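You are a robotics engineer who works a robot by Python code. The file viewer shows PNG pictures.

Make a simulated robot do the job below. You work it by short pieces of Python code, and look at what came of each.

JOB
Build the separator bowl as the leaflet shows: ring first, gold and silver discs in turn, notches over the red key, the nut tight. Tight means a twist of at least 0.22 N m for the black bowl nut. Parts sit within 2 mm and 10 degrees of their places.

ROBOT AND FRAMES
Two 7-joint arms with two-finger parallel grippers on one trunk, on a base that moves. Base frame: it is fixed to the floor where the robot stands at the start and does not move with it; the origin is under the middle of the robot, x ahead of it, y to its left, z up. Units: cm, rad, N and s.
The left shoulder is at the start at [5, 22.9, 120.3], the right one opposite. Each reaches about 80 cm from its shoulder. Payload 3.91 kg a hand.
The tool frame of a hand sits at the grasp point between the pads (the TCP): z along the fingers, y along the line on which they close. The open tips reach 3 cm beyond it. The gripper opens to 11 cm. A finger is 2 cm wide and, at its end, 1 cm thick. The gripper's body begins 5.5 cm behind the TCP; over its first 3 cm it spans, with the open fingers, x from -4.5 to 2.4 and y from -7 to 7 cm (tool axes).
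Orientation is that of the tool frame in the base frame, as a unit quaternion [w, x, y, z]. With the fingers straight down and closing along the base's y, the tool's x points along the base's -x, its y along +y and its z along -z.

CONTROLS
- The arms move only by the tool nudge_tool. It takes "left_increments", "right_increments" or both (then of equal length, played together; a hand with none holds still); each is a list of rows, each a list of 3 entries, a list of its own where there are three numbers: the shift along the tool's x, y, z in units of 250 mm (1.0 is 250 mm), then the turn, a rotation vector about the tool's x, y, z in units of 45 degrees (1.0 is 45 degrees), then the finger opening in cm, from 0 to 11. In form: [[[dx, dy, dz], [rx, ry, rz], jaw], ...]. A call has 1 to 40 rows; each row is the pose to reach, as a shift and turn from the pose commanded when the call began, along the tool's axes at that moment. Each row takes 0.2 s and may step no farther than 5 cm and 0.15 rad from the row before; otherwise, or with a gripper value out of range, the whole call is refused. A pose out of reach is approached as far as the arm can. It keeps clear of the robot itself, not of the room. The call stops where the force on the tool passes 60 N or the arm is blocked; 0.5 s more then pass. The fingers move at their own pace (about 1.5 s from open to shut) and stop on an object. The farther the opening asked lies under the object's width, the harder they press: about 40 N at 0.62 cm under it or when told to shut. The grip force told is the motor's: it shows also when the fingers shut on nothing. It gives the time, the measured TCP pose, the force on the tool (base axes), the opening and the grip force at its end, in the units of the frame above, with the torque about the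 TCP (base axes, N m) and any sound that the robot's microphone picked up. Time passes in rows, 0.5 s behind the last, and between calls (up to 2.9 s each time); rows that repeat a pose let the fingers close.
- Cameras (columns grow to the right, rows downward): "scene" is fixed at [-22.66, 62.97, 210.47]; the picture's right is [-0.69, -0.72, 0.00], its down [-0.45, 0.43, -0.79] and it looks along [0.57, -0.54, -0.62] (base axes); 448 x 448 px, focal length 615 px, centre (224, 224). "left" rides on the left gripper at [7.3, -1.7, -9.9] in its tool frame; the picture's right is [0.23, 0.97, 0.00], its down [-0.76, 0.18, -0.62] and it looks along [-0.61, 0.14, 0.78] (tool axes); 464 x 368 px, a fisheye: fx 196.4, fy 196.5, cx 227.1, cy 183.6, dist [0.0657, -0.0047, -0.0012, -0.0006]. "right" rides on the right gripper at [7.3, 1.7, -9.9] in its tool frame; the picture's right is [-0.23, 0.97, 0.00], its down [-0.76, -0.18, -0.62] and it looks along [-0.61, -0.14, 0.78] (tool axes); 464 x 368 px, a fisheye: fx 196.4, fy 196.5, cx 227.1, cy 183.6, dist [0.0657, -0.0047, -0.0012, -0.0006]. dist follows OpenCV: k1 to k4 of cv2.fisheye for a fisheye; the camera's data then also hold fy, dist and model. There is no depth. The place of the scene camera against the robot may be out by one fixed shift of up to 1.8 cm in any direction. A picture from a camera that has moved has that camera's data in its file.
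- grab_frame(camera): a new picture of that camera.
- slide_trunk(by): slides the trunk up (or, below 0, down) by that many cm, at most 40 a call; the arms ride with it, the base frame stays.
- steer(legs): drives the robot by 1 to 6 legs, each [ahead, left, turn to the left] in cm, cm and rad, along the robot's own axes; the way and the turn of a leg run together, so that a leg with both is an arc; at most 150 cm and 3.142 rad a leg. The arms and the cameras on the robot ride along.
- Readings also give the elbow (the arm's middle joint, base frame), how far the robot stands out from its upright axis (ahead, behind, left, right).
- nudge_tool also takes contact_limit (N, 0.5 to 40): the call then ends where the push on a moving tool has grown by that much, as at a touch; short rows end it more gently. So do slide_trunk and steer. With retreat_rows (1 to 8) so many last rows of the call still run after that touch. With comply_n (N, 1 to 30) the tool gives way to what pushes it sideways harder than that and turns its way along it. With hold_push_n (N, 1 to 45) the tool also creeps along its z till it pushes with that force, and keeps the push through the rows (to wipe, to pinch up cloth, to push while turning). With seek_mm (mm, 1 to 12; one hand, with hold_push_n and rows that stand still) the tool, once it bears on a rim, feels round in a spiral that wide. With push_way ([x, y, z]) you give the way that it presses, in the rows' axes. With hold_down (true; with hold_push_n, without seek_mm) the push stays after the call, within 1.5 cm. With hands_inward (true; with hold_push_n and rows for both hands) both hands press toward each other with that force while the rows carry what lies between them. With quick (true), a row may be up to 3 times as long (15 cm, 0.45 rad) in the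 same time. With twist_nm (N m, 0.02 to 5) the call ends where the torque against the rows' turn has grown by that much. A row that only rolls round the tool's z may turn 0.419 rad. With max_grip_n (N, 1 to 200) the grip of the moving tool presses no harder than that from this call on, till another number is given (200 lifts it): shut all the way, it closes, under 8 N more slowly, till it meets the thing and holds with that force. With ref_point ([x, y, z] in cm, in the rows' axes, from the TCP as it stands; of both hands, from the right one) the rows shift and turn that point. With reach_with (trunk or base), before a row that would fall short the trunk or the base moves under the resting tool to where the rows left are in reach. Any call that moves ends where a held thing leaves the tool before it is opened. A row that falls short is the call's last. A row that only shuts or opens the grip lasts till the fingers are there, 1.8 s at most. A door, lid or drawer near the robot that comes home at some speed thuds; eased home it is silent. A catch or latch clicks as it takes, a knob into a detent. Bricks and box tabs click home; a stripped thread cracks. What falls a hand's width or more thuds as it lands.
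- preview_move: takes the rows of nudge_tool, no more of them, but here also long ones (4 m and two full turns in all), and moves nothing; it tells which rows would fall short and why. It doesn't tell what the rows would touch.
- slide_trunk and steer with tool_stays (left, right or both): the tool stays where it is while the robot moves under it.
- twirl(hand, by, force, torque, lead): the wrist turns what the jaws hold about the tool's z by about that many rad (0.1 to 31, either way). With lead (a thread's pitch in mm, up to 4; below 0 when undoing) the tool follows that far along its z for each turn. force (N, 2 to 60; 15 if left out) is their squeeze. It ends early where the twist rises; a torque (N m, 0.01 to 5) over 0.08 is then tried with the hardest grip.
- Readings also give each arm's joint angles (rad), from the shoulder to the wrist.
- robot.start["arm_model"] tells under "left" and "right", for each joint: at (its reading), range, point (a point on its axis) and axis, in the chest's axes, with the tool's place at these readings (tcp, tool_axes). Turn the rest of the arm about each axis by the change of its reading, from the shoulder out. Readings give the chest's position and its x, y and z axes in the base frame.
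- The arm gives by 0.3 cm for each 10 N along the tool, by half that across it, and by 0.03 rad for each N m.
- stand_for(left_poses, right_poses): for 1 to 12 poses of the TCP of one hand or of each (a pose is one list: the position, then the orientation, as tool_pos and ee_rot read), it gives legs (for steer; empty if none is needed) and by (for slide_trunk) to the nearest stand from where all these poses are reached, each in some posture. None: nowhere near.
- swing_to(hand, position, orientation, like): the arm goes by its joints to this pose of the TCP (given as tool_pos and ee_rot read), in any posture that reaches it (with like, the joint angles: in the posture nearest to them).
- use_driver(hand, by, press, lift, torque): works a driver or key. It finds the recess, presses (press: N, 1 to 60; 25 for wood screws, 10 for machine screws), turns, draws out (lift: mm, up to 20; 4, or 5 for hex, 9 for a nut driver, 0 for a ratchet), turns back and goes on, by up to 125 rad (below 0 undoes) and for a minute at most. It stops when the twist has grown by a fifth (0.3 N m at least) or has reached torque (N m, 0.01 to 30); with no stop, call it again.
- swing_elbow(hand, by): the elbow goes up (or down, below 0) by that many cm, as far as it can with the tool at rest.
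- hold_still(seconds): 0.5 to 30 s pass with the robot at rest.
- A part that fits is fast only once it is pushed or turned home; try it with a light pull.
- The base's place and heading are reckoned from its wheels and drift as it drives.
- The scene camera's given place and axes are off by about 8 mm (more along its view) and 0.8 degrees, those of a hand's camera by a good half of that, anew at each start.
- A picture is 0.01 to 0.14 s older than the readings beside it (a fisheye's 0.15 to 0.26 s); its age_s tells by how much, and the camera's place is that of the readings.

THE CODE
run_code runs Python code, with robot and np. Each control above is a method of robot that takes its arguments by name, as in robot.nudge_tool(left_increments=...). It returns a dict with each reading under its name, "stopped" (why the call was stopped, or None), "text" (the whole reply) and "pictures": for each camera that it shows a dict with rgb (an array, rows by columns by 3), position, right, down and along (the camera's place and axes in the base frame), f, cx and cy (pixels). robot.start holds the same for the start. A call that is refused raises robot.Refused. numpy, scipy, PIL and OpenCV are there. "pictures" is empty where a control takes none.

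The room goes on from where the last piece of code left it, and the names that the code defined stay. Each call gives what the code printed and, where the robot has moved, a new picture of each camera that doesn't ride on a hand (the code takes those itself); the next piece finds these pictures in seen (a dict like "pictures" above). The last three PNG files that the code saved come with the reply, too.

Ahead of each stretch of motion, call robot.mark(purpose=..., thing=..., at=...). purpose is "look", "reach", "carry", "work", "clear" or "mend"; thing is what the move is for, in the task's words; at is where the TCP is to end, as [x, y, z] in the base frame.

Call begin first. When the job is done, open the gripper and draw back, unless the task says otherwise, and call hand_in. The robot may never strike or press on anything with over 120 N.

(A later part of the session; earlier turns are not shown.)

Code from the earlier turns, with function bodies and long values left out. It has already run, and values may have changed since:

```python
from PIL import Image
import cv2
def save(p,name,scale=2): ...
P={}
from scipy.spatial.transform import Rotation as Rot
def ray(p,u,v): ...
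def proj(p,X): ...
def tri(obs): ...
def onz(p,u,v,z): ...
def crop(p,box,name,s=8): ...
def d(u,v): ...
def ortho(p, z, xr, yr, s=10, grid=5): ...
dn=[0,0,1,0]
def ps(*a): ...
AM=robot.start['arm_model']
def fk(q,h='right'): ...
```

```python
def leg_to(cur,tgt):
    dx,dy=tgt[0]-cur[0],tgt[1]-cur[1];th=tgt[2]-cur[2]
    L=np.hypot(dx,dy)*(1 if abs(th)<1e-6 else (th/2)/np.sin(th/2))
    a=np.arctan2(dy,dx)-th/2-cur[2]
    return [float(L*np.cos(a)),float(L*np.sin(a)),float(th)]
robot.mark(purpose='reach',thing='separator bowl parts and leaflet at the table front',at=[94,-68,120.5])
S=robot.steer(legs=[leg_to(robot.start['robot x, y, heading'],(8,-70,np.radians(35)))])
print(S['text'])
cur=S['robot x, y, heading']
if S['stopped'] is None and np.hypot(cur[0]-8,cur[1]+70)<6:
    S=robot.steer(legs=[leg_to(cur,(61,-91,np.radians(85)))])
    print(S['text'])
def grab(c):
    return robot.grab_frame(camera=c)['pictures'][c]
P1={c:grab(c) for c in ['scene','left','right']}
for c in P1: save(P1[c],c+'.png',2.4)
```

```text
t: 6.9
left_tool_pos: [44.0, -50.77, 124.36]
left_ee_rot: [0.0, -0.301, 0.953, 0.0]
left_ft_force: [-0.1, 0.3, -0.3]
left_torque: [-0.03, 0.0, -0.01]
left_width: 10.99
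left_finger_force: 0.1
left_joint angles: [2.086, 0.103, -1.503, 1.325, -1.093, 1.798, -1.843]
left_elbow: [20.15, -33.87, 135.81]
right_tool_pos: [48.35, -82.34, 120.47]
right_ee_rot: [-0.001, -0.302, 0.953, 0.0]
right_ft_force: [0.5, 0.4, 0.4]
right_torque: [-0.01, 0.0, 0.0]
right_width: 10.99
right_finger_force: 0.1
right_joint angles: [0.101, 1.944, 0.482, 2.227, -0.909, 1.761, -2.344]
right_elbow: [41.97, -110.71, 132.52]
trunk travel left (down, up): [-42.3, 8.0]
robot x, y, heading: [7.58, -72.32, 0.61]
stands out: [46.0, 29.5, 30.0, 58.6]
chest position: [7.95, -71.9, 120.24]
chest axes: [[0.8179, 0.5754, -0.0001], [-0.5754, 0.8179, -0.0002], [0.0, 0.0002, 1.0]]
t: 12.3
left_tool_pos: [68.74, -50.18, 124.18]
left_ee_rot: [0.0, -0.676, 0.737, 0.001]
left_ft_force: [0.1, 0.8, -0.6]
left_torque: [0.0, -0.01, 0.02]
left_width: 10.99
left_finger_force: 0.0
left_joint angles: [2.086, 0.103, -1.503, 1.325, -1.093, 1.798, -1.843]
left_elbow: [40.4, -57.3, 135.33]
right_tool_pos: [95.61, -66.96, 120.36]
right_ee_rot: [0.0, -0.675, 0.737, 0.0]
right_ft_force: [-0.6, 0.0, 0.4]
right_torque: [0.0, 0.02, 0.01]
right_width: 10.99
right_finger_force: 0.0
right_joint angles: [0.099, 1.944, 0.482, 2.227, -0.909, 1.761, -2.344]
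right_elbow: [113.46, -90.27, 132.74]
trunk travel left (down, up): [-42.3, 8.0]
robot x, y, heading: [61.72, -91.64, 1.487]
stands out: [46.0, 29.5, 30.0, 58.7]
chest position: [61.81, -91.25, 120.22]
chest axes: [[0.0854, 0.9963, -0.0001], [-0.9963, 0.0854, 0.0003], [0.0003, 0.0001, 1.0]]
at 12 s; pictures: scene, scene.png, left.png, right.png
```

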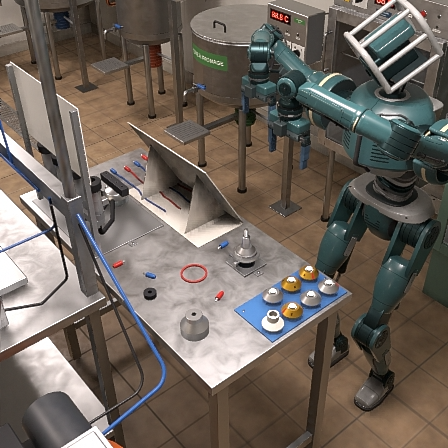

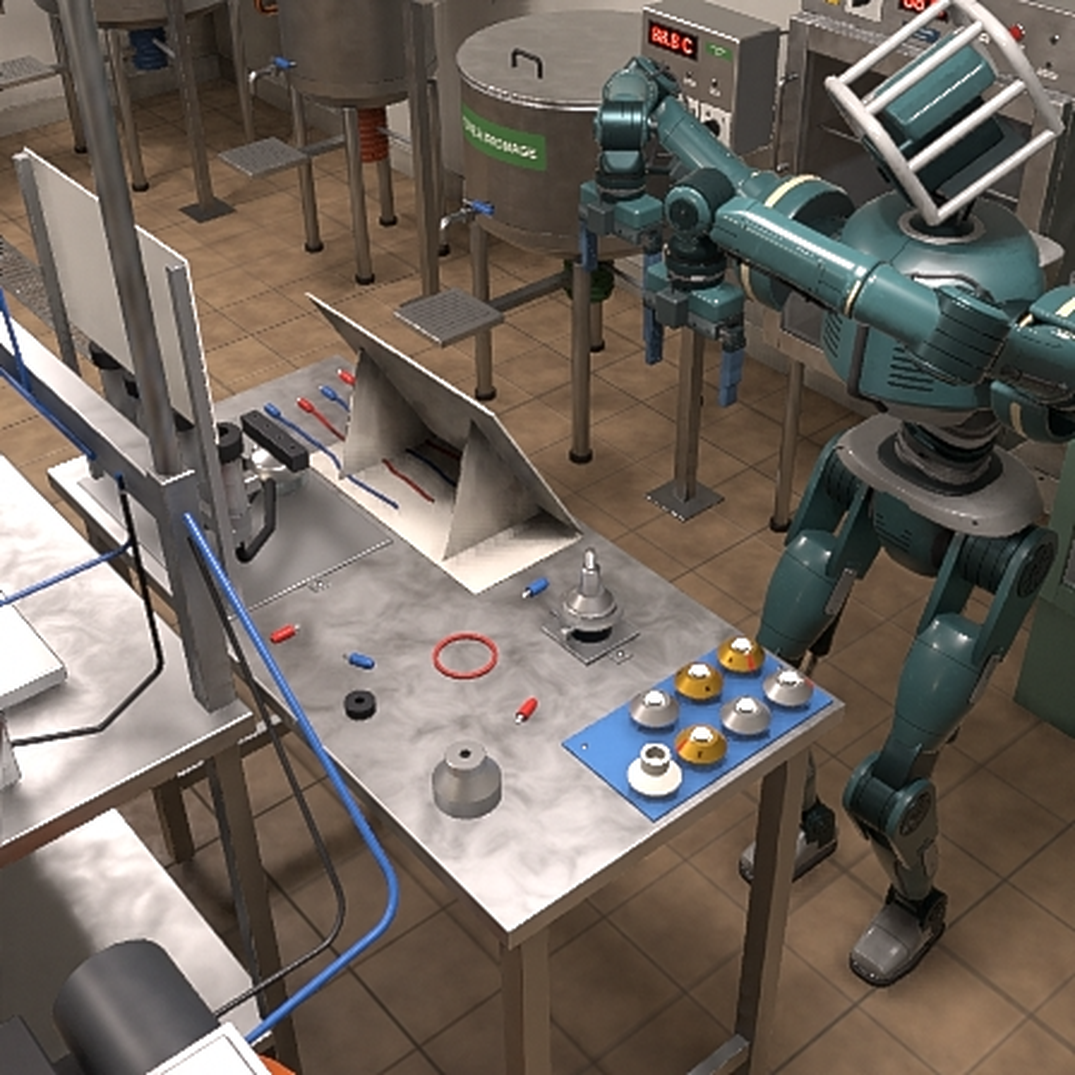

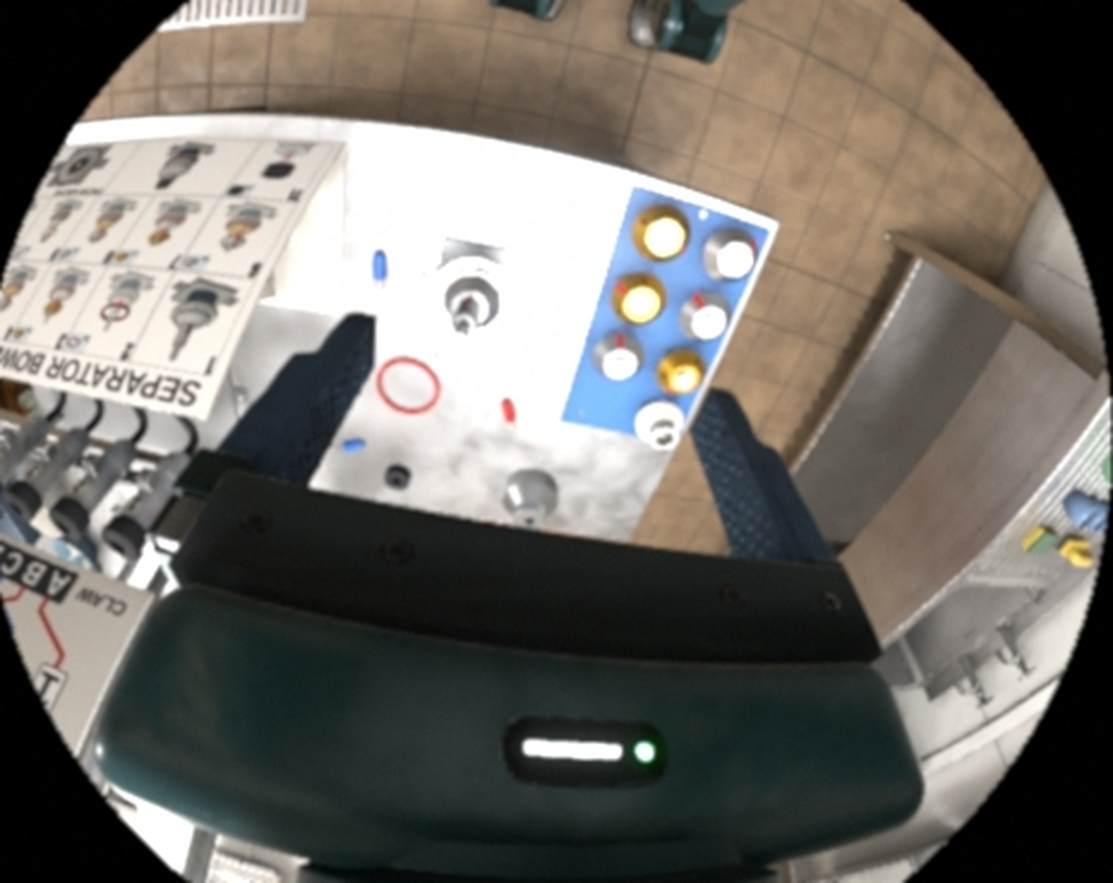

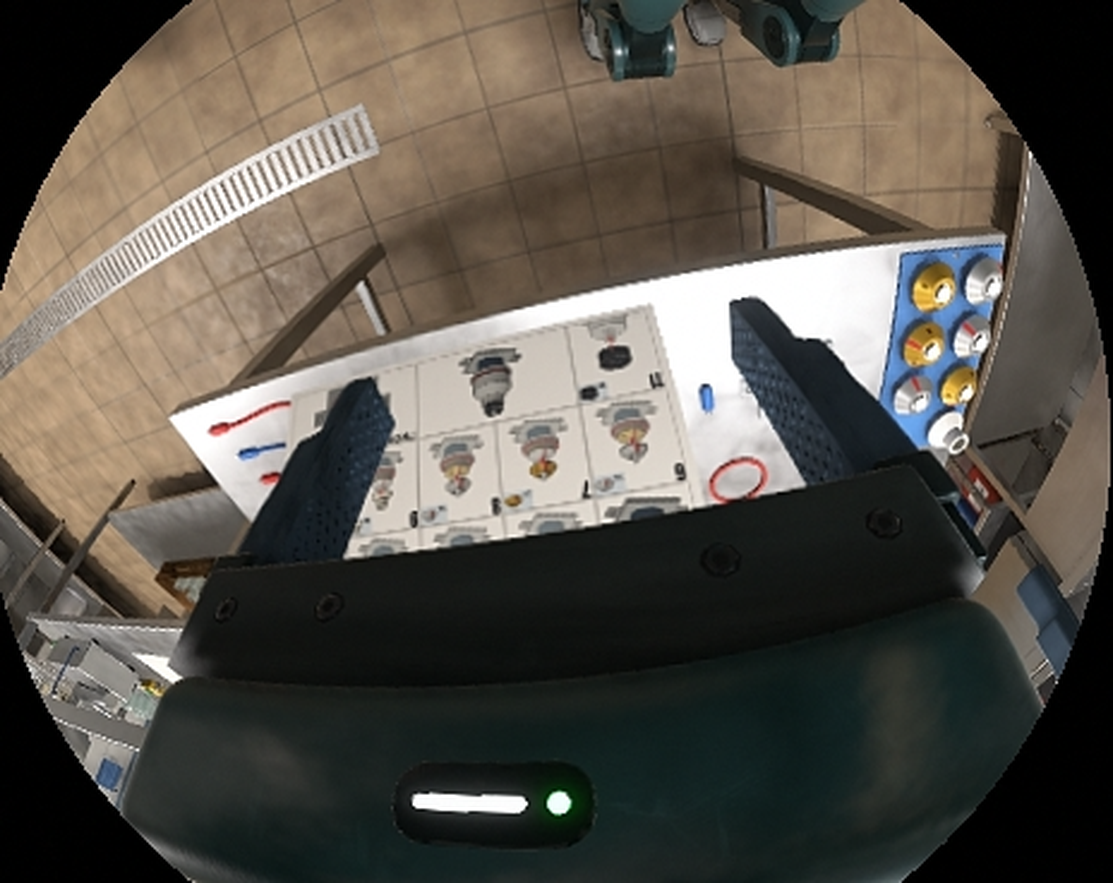

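```python
def grabn(c,n=4):
    ps_=[grab(c) for _ in range(n)]
    p=dict(ps_[-1]); p['rgb']=np.mean([q['rgb'].astype('f4') for q in ps_],0).round().astype('u1'); return p
P1={c:grabn(c,6) for c in ['scene','left','right']}
A,e=tri([(P1['scene'],*d(582,535)),(P1['left'],*d(347,142)),(P1['right'],*d(650,305))]);print(A,e)
B,e=tri([(P1['scene'],*d(492,412)),(P1['left'],*d(208,420))]);print(B,e)
def plane(p,O,U,V,w,h,s):
    a,b=np.meshgrid(np.arange(0,w,1/s),np.arange(0,h,1/s))
    uv=proj(p,O+a.reshape(-1,1)*U+b.reshape(-1,1)*V)
    return cv2.remap(p['rgb'],uv[:,0].reshape(a.shape).astype('f4'),uv[:,1].reshape(a.shape).astype('f4'),cv2.INTER_CUBIC)
U=np.array([np.cos(-.06),np.sin(-.06),0]);V=A-B;V-=U*(U@V);V/=np.linalg.norm(V)
Image.fromarray(plane(P1['left'],B-2*U-2*V,U,V,44,33,26)).save('a.png')
Image.fromarray(plane(P1['right'],B-2*U-2*V,U,V,44,33,26)).save('b.png')
crop(P1['scene'],(135,215,355,350),'c.png',6)
```

```text
[ 88.97 -53.26  84.4 ] [0.3932049433522392, 0.4220170585593135, 0.4546015240918371]
[ 90.66 -37.99 110.86] [0.17081096133599166, 0.1708109613359836]
at 12 s; pictures: a.png, b.png, c.png
```

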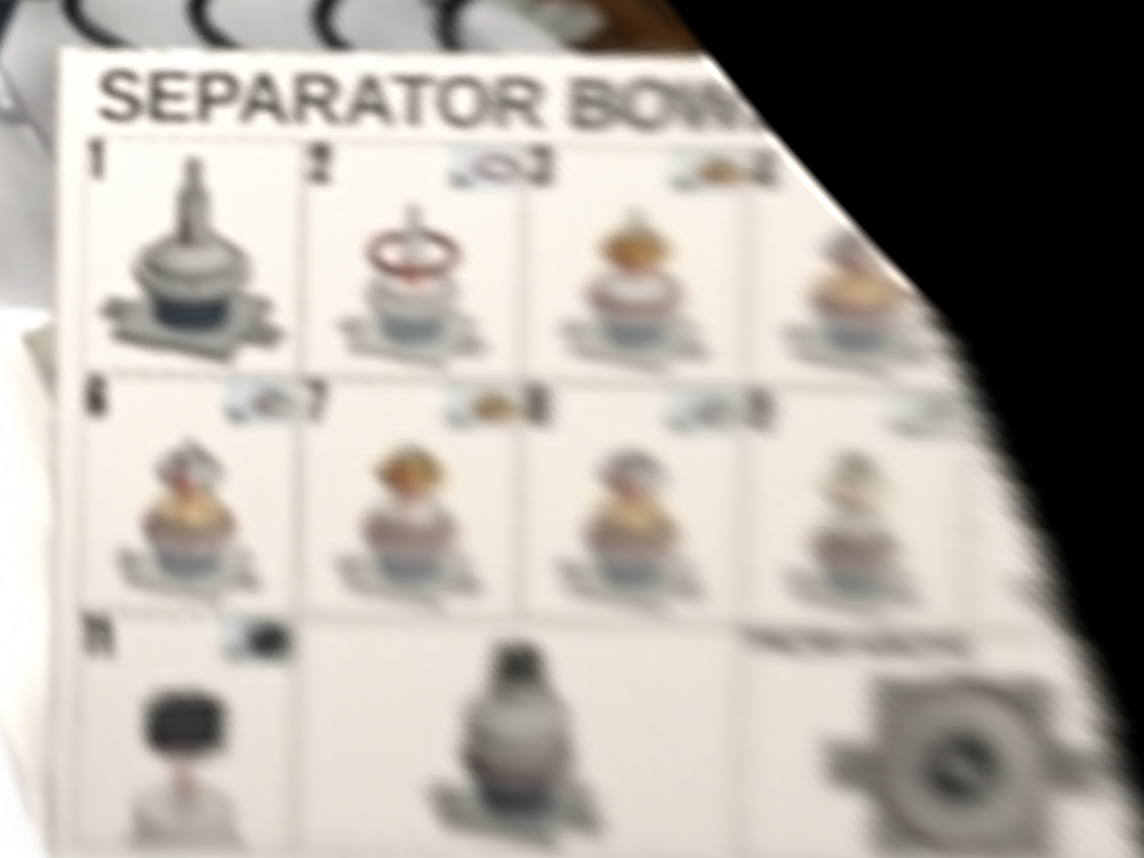

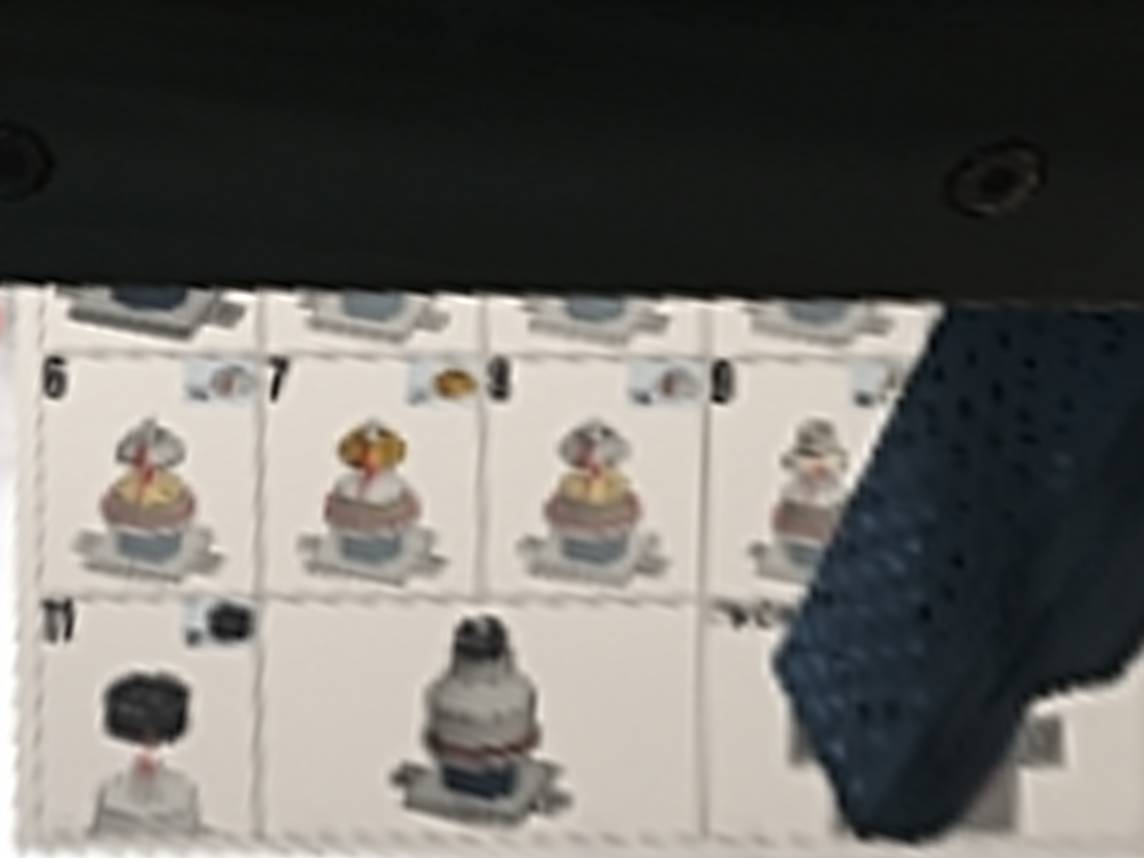

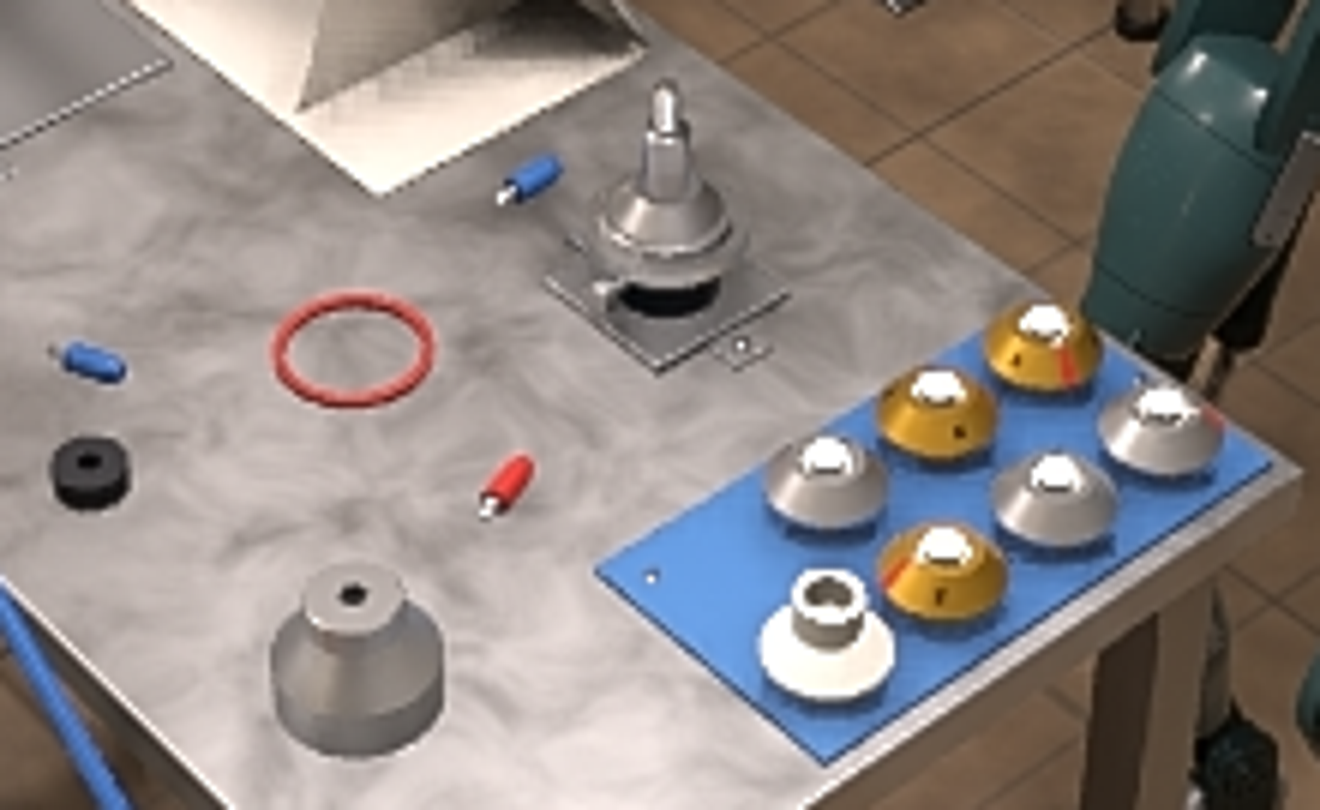

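```python
crop(P1['left'],(150,70,330,225),'a.png',7)
crop(P1['right'],(355,95,425,195),'b.png',11)
crop(P1['scene'],(215,220,275,285),'c.png',16)
def sc(u,v): return (P1['scene'],135+u/6-.5,215+v/6-.5)
def L1(u,v): return (P1['left'],*d(u,v))
def R1(u,v): return (P1['right'],*d(u,v))
print('ring',tri([sc(354,349),L1(408,384),R1(738,479)]),tri([L1(408,384),R1(738,479)]))
print('nut',tri([sc(90,461),L1(396,479)]))
print('hoodtop',tri([sc(353,595),L1(529,516)]))
print('spindle top',tri([sc(666,85),L1(461,328)]))
print('topdisc',tri([sc(828,593),L1(664,436),R1(957,442)]),tri([L1(664,436),R1(957,442)]))
```

```text
ring (array([ 81.81, -25.11,  84.74]), [0.34114188770869064, 0.7200260357206427, 0.7317778137162948]) (array([ 81.74, -27.11,  87.02]), [0.20870919183674197, 0.20870919183672282])
nut (array([84.34, -9.75, 85.56]), [0.33906019642120133, 0.33906019642118523])
hoodtop (array([ 65.13, -10.07,  90.38]), [0.039420070186772176, 0.039420070186767506])
spindle top (array([ 74.71, -39.72,  97.23]), [0.23277643291988018, 0.23277643291987865])
topdisc (array([ 50.3 , -25.96,  90.37]), [0.6169418837813628, 0.5491974535507314, 1.0651318787447626]) (array([ 51.67, -28.21,  92.63]), [0.5088492499380898, 0.5088492499380874])
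at 12 s; pictures: a.png, b.png, c.png
```

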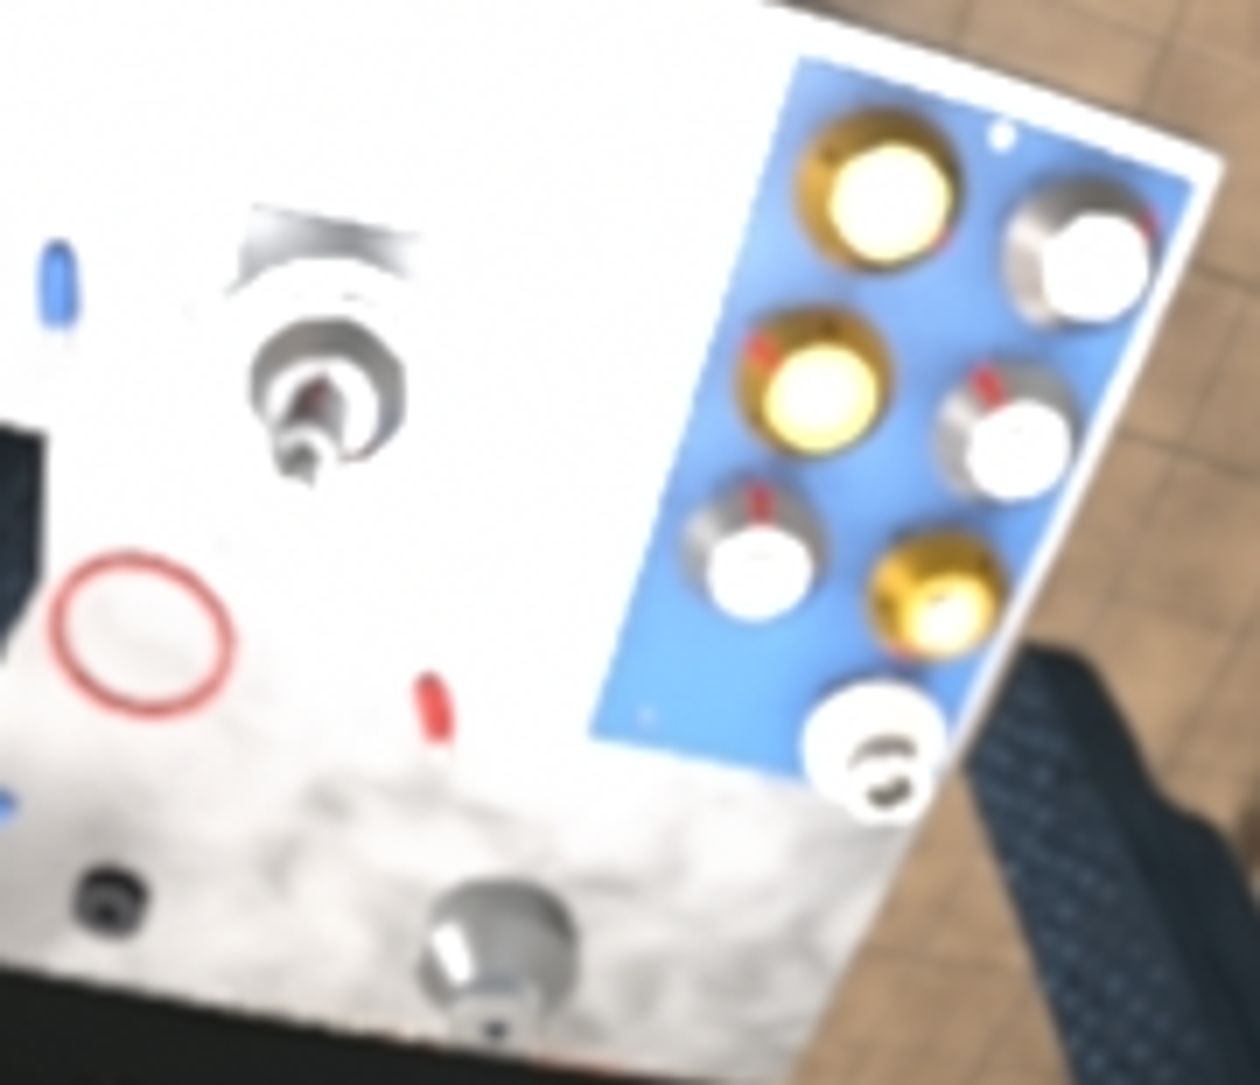

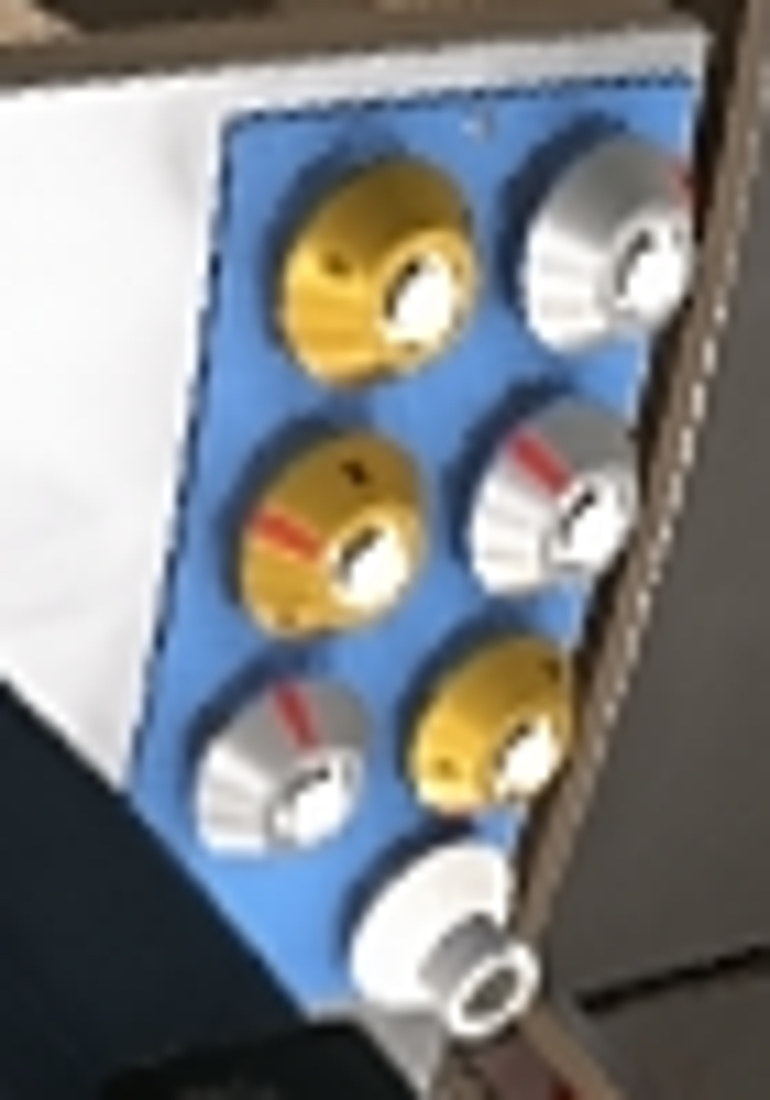

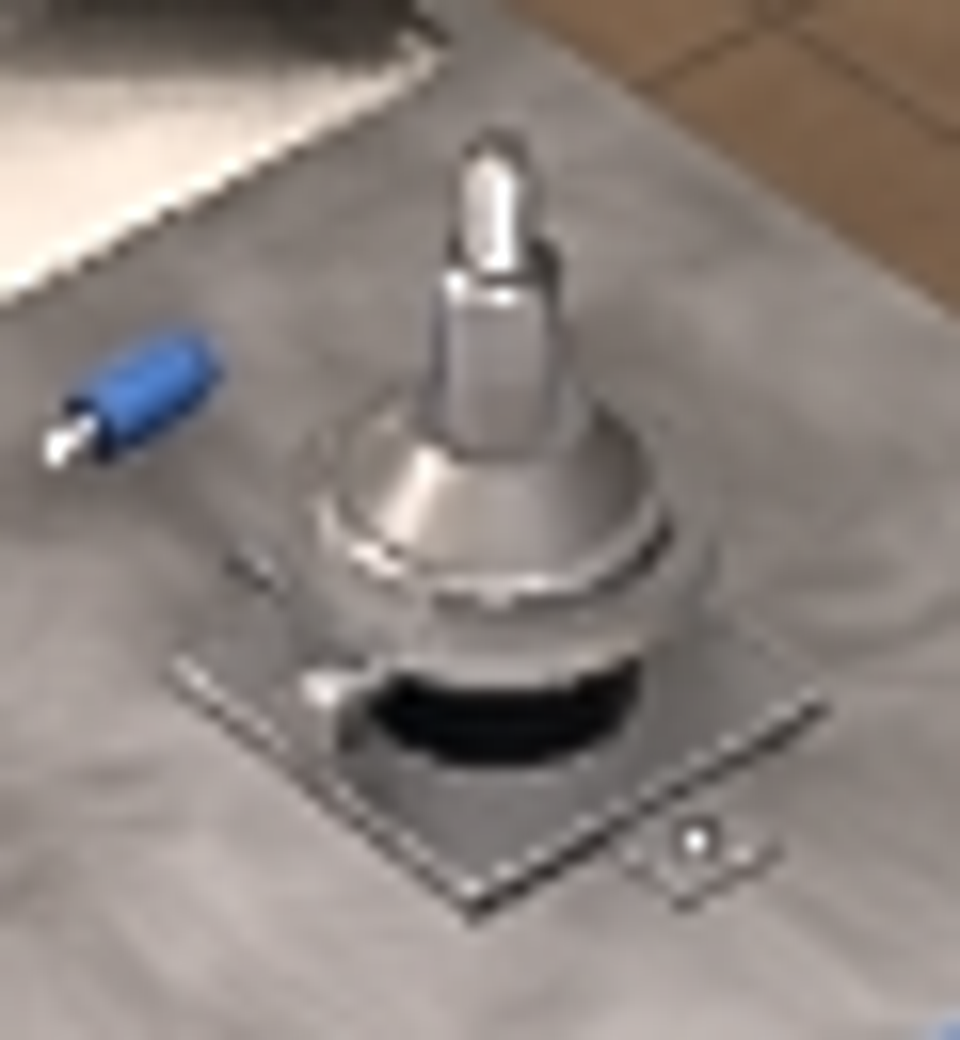

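```python
robot.mark(purpose='reach',thing='ring',at=[61.4,-48.7,120.4])
S=robot.steer(legs=[leg_to(S['robot x, y, heading'],(38,-83,np.radians(105)))])
print(S['text'])
P2={c:grabn(c,4) for c in ['scene','left','right']}
for c in ['left','right']: save(P2[c],c+'.png',2.4)
print(robot.preview_move(right_increments=[[[-0.7,0,1.0],[0,0,0],10]]))
```

```text
t: 15.3
left_tool_pos: [30.61, -41.34, 124.38]
left_ee_rot: [0.0, 0.793, -0.609, -0.001]
left_ft_force: [0.6, -0.5, -0.3]
left_torque: [0.0, -0.01, 0.0]
left_width: 10.99
left_finger_force: 0.0
left_joint angles: [2.086, 0.103, -1.503, 1.325, -1.093, 1.798, -1.843]
left_elbow: [6.65, -57.7, 135.72]
right_tool_pos: [61.68, -47.93, 120.41]
right_ee_rot: [0.0, 0.792, -0.61, 0.0]
right_ft_force: [0.1, -0.1, 0.0]
right_torque: [-0.01, -0.07, -0.01]
right_width: 10.99
right_finger_force: 0.1
right_joint angles: [0.101, 1.944, 0.482, 2.227, -0.909, 1.761, -2.344]
right_elbow: [86.58, -63.82, 132.97]
trunk travel left (down, up): [-42.3, 8.0]
robot x, y, heading: [37.99, -82.55, 1.826]
stands out: [46.0, 29.5, 30.0, 58.6]
chest position: [38.02, -82.27, 120.31]
chest axes: [[-0.2562, 0.9666, 0.0], [-0.9666, -0.2562, -0.0004], [-0.0004, -0.0001, 1.0]]
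{'stopped': None, 'text': 'every row is in reach', 'every row is in reach': '', 'pictures': {}}
at 15 s; pictures: scene, left.png, right.png
```

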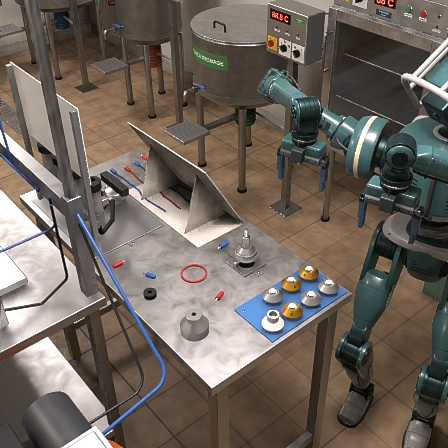

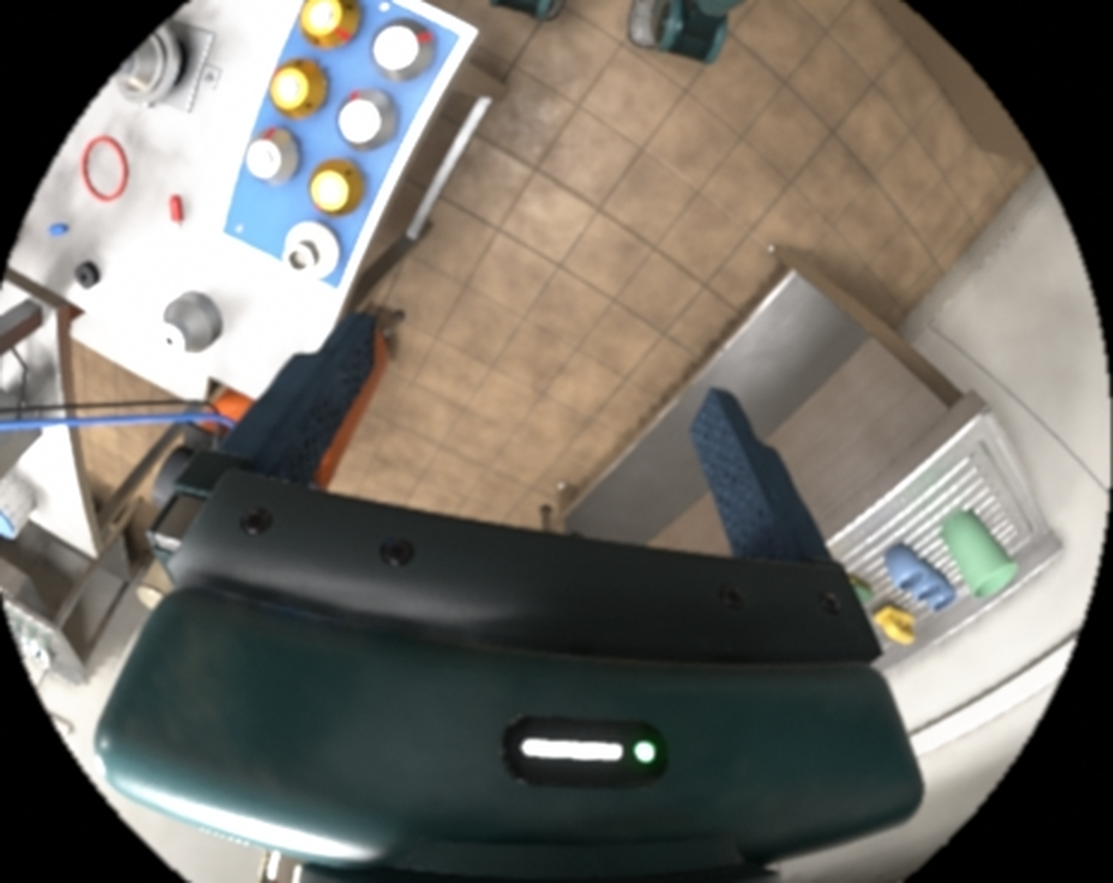

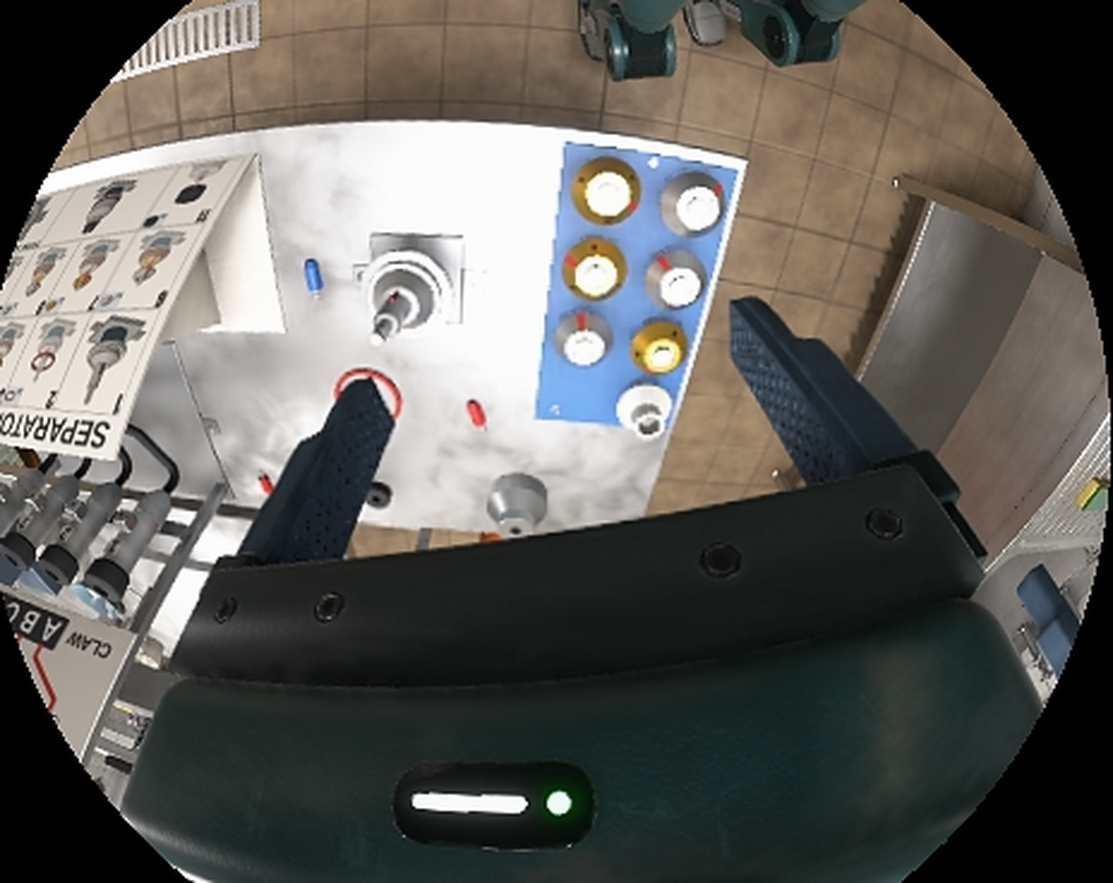

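```python
def R2(u,v): return (P2['right'],*d(u,v))
def L2(u,v): return (P2['left'],*d(u,v))
print('spindle top',tri([sc(666,85),R2(377,340)]))
print('ring',tri([L2(105,168),R2(367,397)]),tri([sc(354,349),L2(105,168),R2(367,397)]))
print('matcorner',tri([L2(223,232),R2(535,418)]))
from scipy.spatial.transform import Slerp
def q2R(q): return Rot.from_quat([q[1],q[2],q[3],q[0]]).as_matrix()
def Rdown(psi):
    a=np.radians(psi);x=np.array([np.cos(a),np.sin(a),0]);z=np.array([0,0,-1.]);return np.c_[x,np.cross(z,x),z]
def yaw(R): return np.degrees(np.arctan2(R[1,0],R[0,0]))%360
C={'p':np.array(S['right_tool_pos'],float),'psi':yaw(q2R(S['right_ee_rot'])),'jaw':11.}
def plan(wps,v=3.5,w=0.14,blend=3.0,nmin=1,acc=1.5):
    # wps: list of (pos,psi,jaw) ; smooth polyline, hand straight down
    pts=[np.r_[C['p'],C['psi'],C['jaw']]]
    for p,psi,j in wps: pts.append(np.r_[p,pts[-1][3] if psi is None else psi,pts[-1][4] if j is None else j])
    pts=np.array(pts,float)
    dense=[pts[0]]
    for i in range(1,len(pts)):
        if i<len(pts)-1 and blend>0:
            l1=np.linalg.norm(pts[i,:3]-pts[i-1,:3]);l2=np.linalg.norm(pts[i+1,:3]-pts[i,:3])
            a=pts[i]+(pts[i-1]-pts[i])*min(.45,blend/max(l1,1e-6));b=pts[i]+(pts[i+1]-pts[i])*min(.45,blend/max(l2,1e-6))
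            for t in np.linspace(0,1,12): dense.append((1-t)**2*a+2*t*(1-t)*pts[i]+t*t*b)
        else: dense.append(pts[i])
    D=np.array(dense);dd=np.diff(D,axis=0)
    cost=np.maximum(np.maximum(np.linalg.norm(dd[:,:3],axis=1)/v,np.abs(np.radians(dd[:,3]))/w),1e-6)
    s=np.r_[0,np.cumsum(cost)];T=s[-1]
    n=max(nmin,1)
    while True:
        k=np.arange(n)+.5;pr=np.minimum(1,np.minimum(k,n-k)/acc) if acc else np.ones(n)
        if pr.sum()>=T: break
        n+=1
    ss=np.cumsum(pr)/pr.sum()*T
    return np.array([np.interp(ss,s,D[:,i]) for i in range(5)]).T
def rows_of(Q):
    R0=Rdown(C['psi'])
    return [[[float(x) for x in R0.T@(q[:3]-C['p'])/25],[0,0,float(-(q[3]-C['psi'])/45)],float(q[4])] for q in Q]
def rep():
    R=q2R(S['right_ee_rot'])
    print('t',S['t'],'stopped',S['stopped'],'pos',S['right_tool_pos'],'meas-cmd',np.array(S['right_tool_pos'])-C['p'],'yaw %.2f cmd %.2f'%(yaw(R),C['psi']),'tilt',np.degrees(R[:2,2]))
    print('  F',S['right_ft_force'],'T',S['right_torque'],'w',S['right_width'],'gf',S['right_finger_force'],'q',S['right_joint angles'],'elbow',S['right_elbow'],'chest z',S['chest position'][2])
    ex={k:v for k,v in S.items() if k not in robot.start}
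    if ex: print('  ',ex)
def go(wps,v=3.5,w=0.14,blend=3.0,nmin=1,acc=1.5,**kw):
    global S
    Q=plan(wps,v,w,blend,nmin,acc);rows=rows_of(Q)
    pv=robot.preview_move(right_increments=rows)['text']
    if 'every row is in reach' not in pv: raise RuntimeError(pv)
    S=robot.nudge_tool(right_increments=rows,**kw)
    C['p']=Q[-1,:3].copy();C['psi']=Q[-1,3];C['jaw']=Q[-1,4]
    rep();return S
V={}
def shot(name,n=4):
    p=grabn('right',n);p['tp']=np.array(S['right_tool_pos']);p['tR']=q2R(S['right_ee_rot']);p['cp']=C['p'].copy();p['cpsi']=C['psi'];p['w']=S['right_width'];V[name]=p;return p
shot('v0')
go([((73,-41.5,104),255,10.5)])
save(shot('v1'),'a.png',2.6)
```

```text
spindle top (array([ 74.56, -39.29,  97.67]), [0.02265209953620591, 0.022652099536194917])
ring (array([ 82.21, -25.33,  84.69]), [0.013449438206861036, 0.01344943820688485]) (array([ 82.36, -25.13,  84.29]), [0.20333639720304994, 0.18737536722908213, 0.042919094637672094])
matcorner (array([ 62.03, -23.51,  85.93]), [0.05923800928578649, 0.05923800928579365])
t 17.3 stopped None pos [73.03, -41.65, 103.84] meas-cmd [ 0.03 -0.15 -0.16] yaw 255.14 cmd 255.00 tilt [-0.07  0.09]
  F [0.2, 0.7, -0.1] T [-0.01, 0.0, 0.02] w 10.69 gf 0.1 q [-0.492, 1.309, 0.742, 2.122, -1.649, 1.885, -2.236] elbow [88.58, -65.46, 113.7] chest z 120.34
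   {"right joints allow a turn about the tool's z of": [5.236, -0.698]}
at 17 s; pictures: scene, a.png
```

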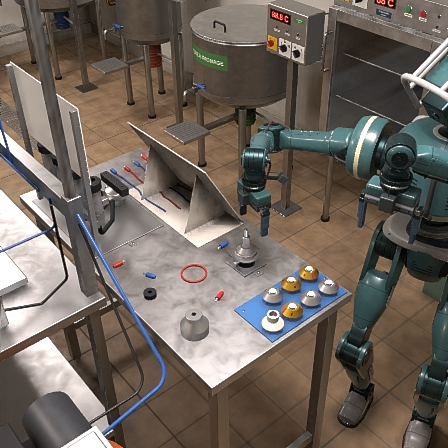

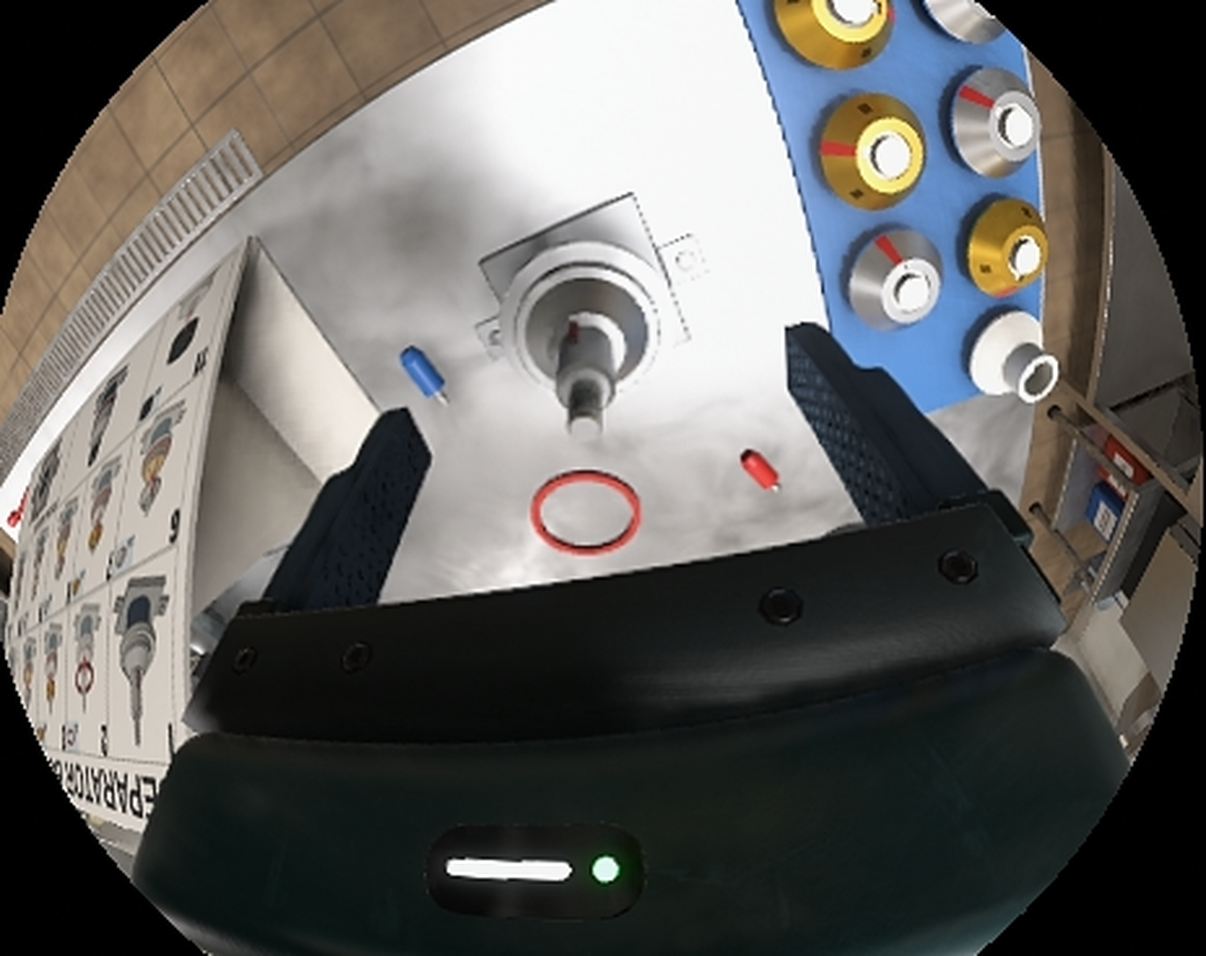

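```python
crop(V['v1'],(175,65,285,225),'a.png',7)
crop(V['v1'],(290,0,420,160),'b.png',7)
crop(V['v0'],(135,85,205,185),'c.png',11)
```

```text
at 17 s; pictures: a.png, b.png, c.png
```

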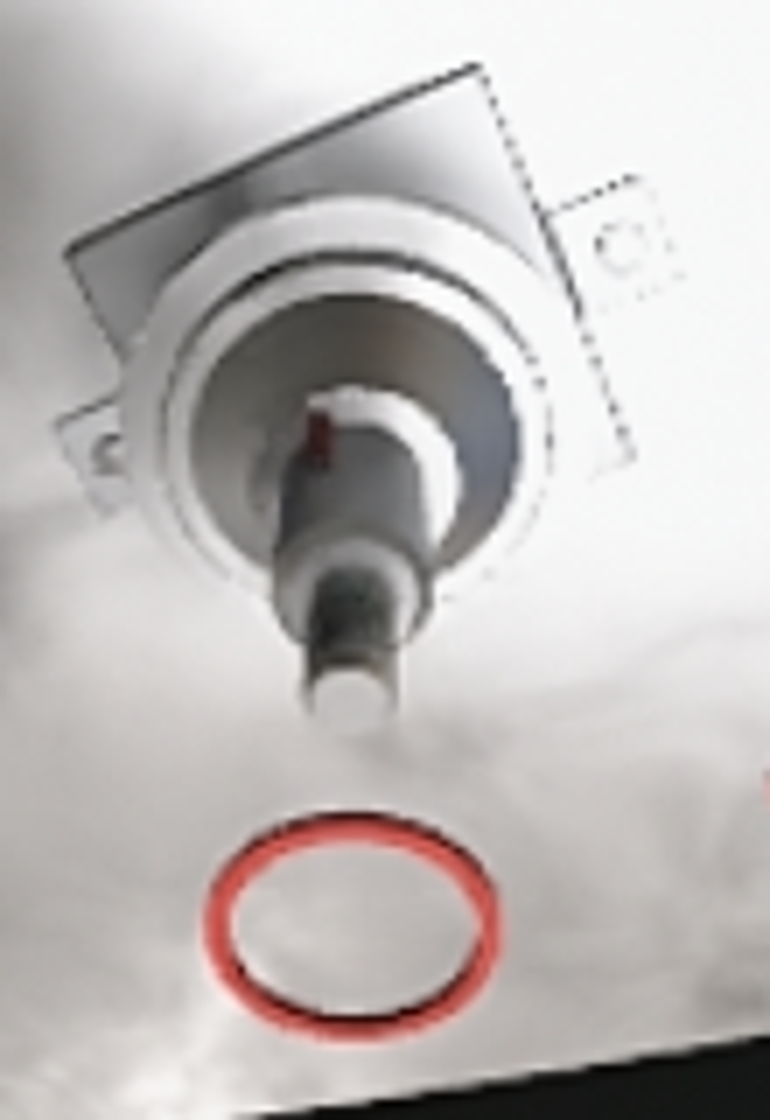

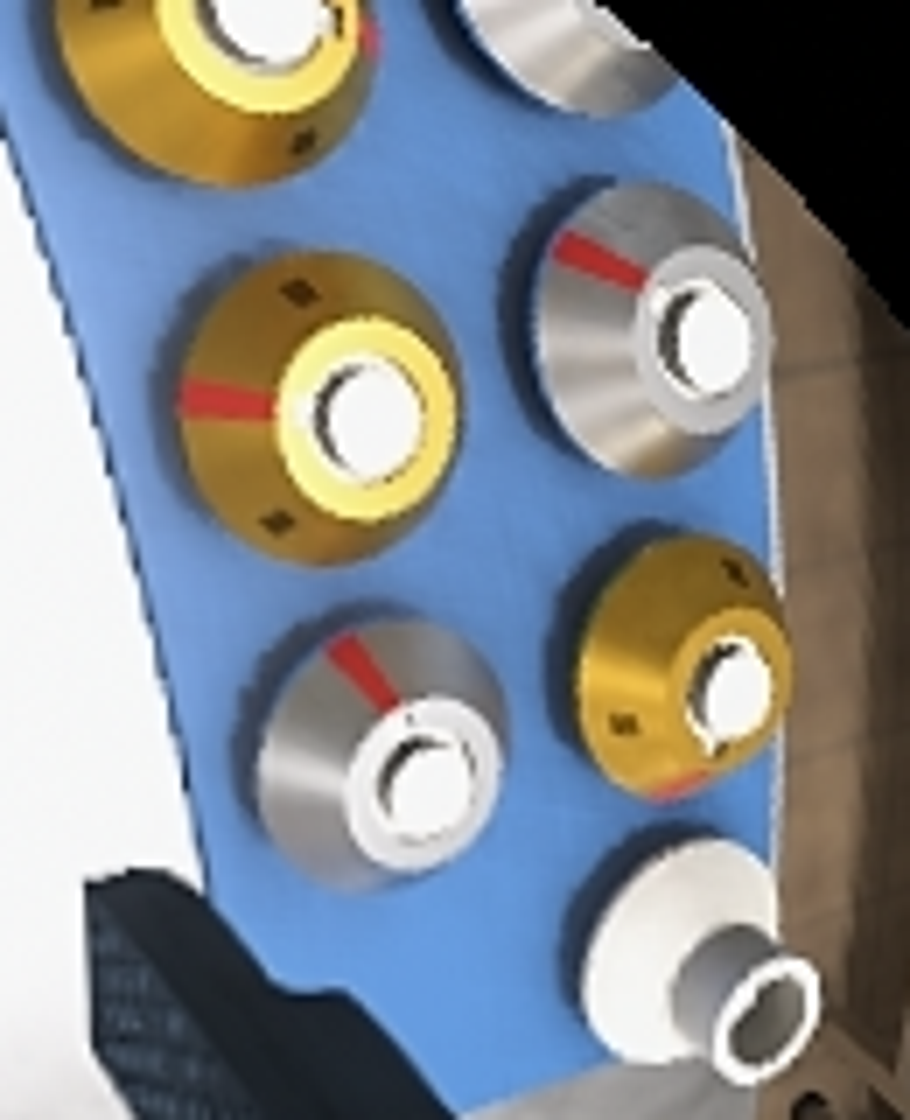

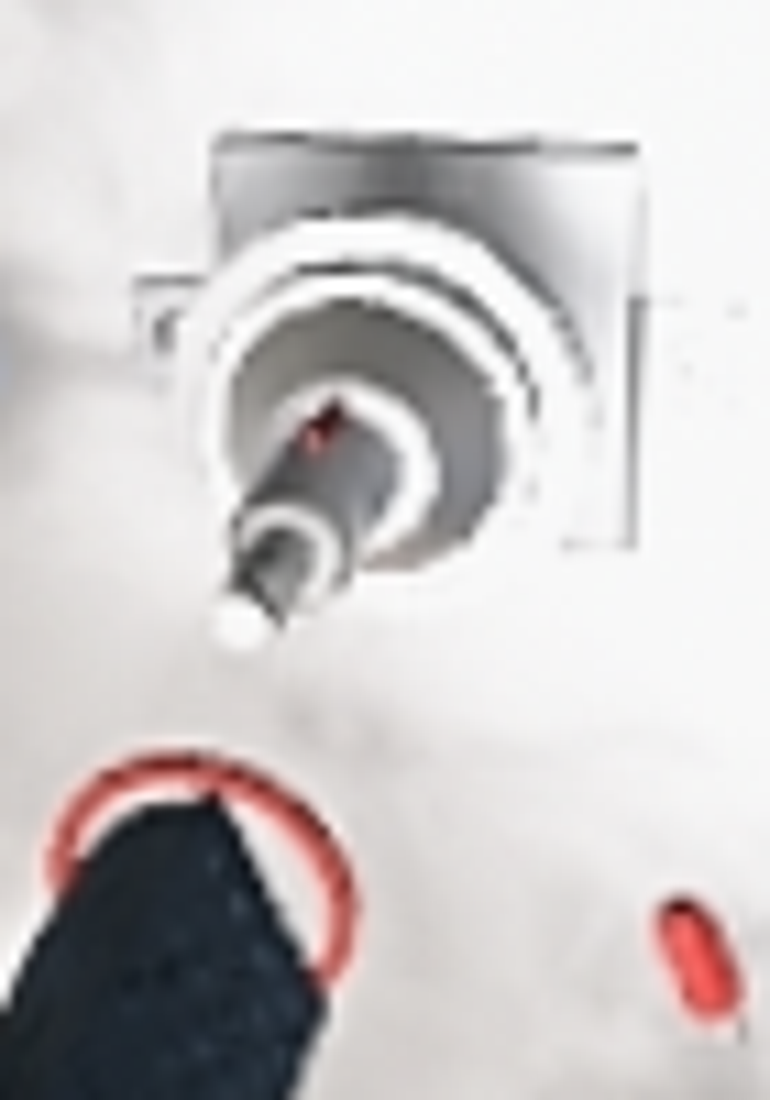

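```python
def cp(name,box,s):
    return lambda u,v:(V[name],box[0]+(u+.5)/s-.5,box[1]+(v+.5)/s-.5)
a1=cp('v1',(175,65),7);a0=cp('v0',(135,85),11)
print('top',tri([a1(352,703),a0(241,622)]))
print('plate corners',tri([a1(481,65),a0(640,147)]),tri([a1(65,255),a0(216,137)]),tri([a1(634,458),a0(634,546)]))
print('ring',tri([a1(353,924),a0(203,886)]))
for z in [84.5,85,85.5]: print(onz(*a1(353,924),z),onz(*a1(203,922),z),onz(*a1(503,926),z))
rc=onz(*a1(353,922),85.2)
go([((78,-33,103),228,None),((rc[0],rc[1],94),200,None)])
save(shot('v2'),'a.png',2.6)
```

```text
top (array([ 73.59, -40.65, 100.45]), [0.09124808084689098, 0.09124808084690686])
plate corners (array([ 69.18, -44.09,  84.99]), [0.17433316246129282, 0.1743331624612909]) (array([ 78.98, -44.42,  83.49]), [0.0280787052471032, 0.02807870524708482]) (array([ 69.74, -35.24,  85.93]), [0.17115120454465382, 0.17115120454466493])
ring (array([ 80.92, -27.17,  87.47]), [0.06826548167183928, 0.06826548167185233])
[ 82.3  -24.77  84.5 ] [ 86.09 -26.87  84.5 ] [ 78.51 -22.64  84.5 ]
[ 82.08 -25.17  85.  ] [ 85.81 -27.23  85.  ] [ 78.36 -23.08  85.  ]
[ 81.86 -25.57  85.5 ] [ 85.53 -27.6   85.5 ] [ 78.2  -23.52  85.5 ]
t 19.6 stopped None pos [81.64, -25.33, 94.13] meas-cmd [-0.32  0.06  0.13] yaw 199.92 cmd 200.00 tilt [ 0.13 -0.09]
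  F [-0.6, -0.8, -0.4] T [0.01, 0.02, 0.0] w 10.69 gf 0.0 q [-1.023, 1.986, 0.463, 1.229, -1.129, 1.107, -1.813] elbow [82.51, -52.2, 125.63] chest z 120.37
   {"right joints allow a turn about the tool's z of": [5.411, -1.222]}
at 20 s; pictures: scene, a.png
```

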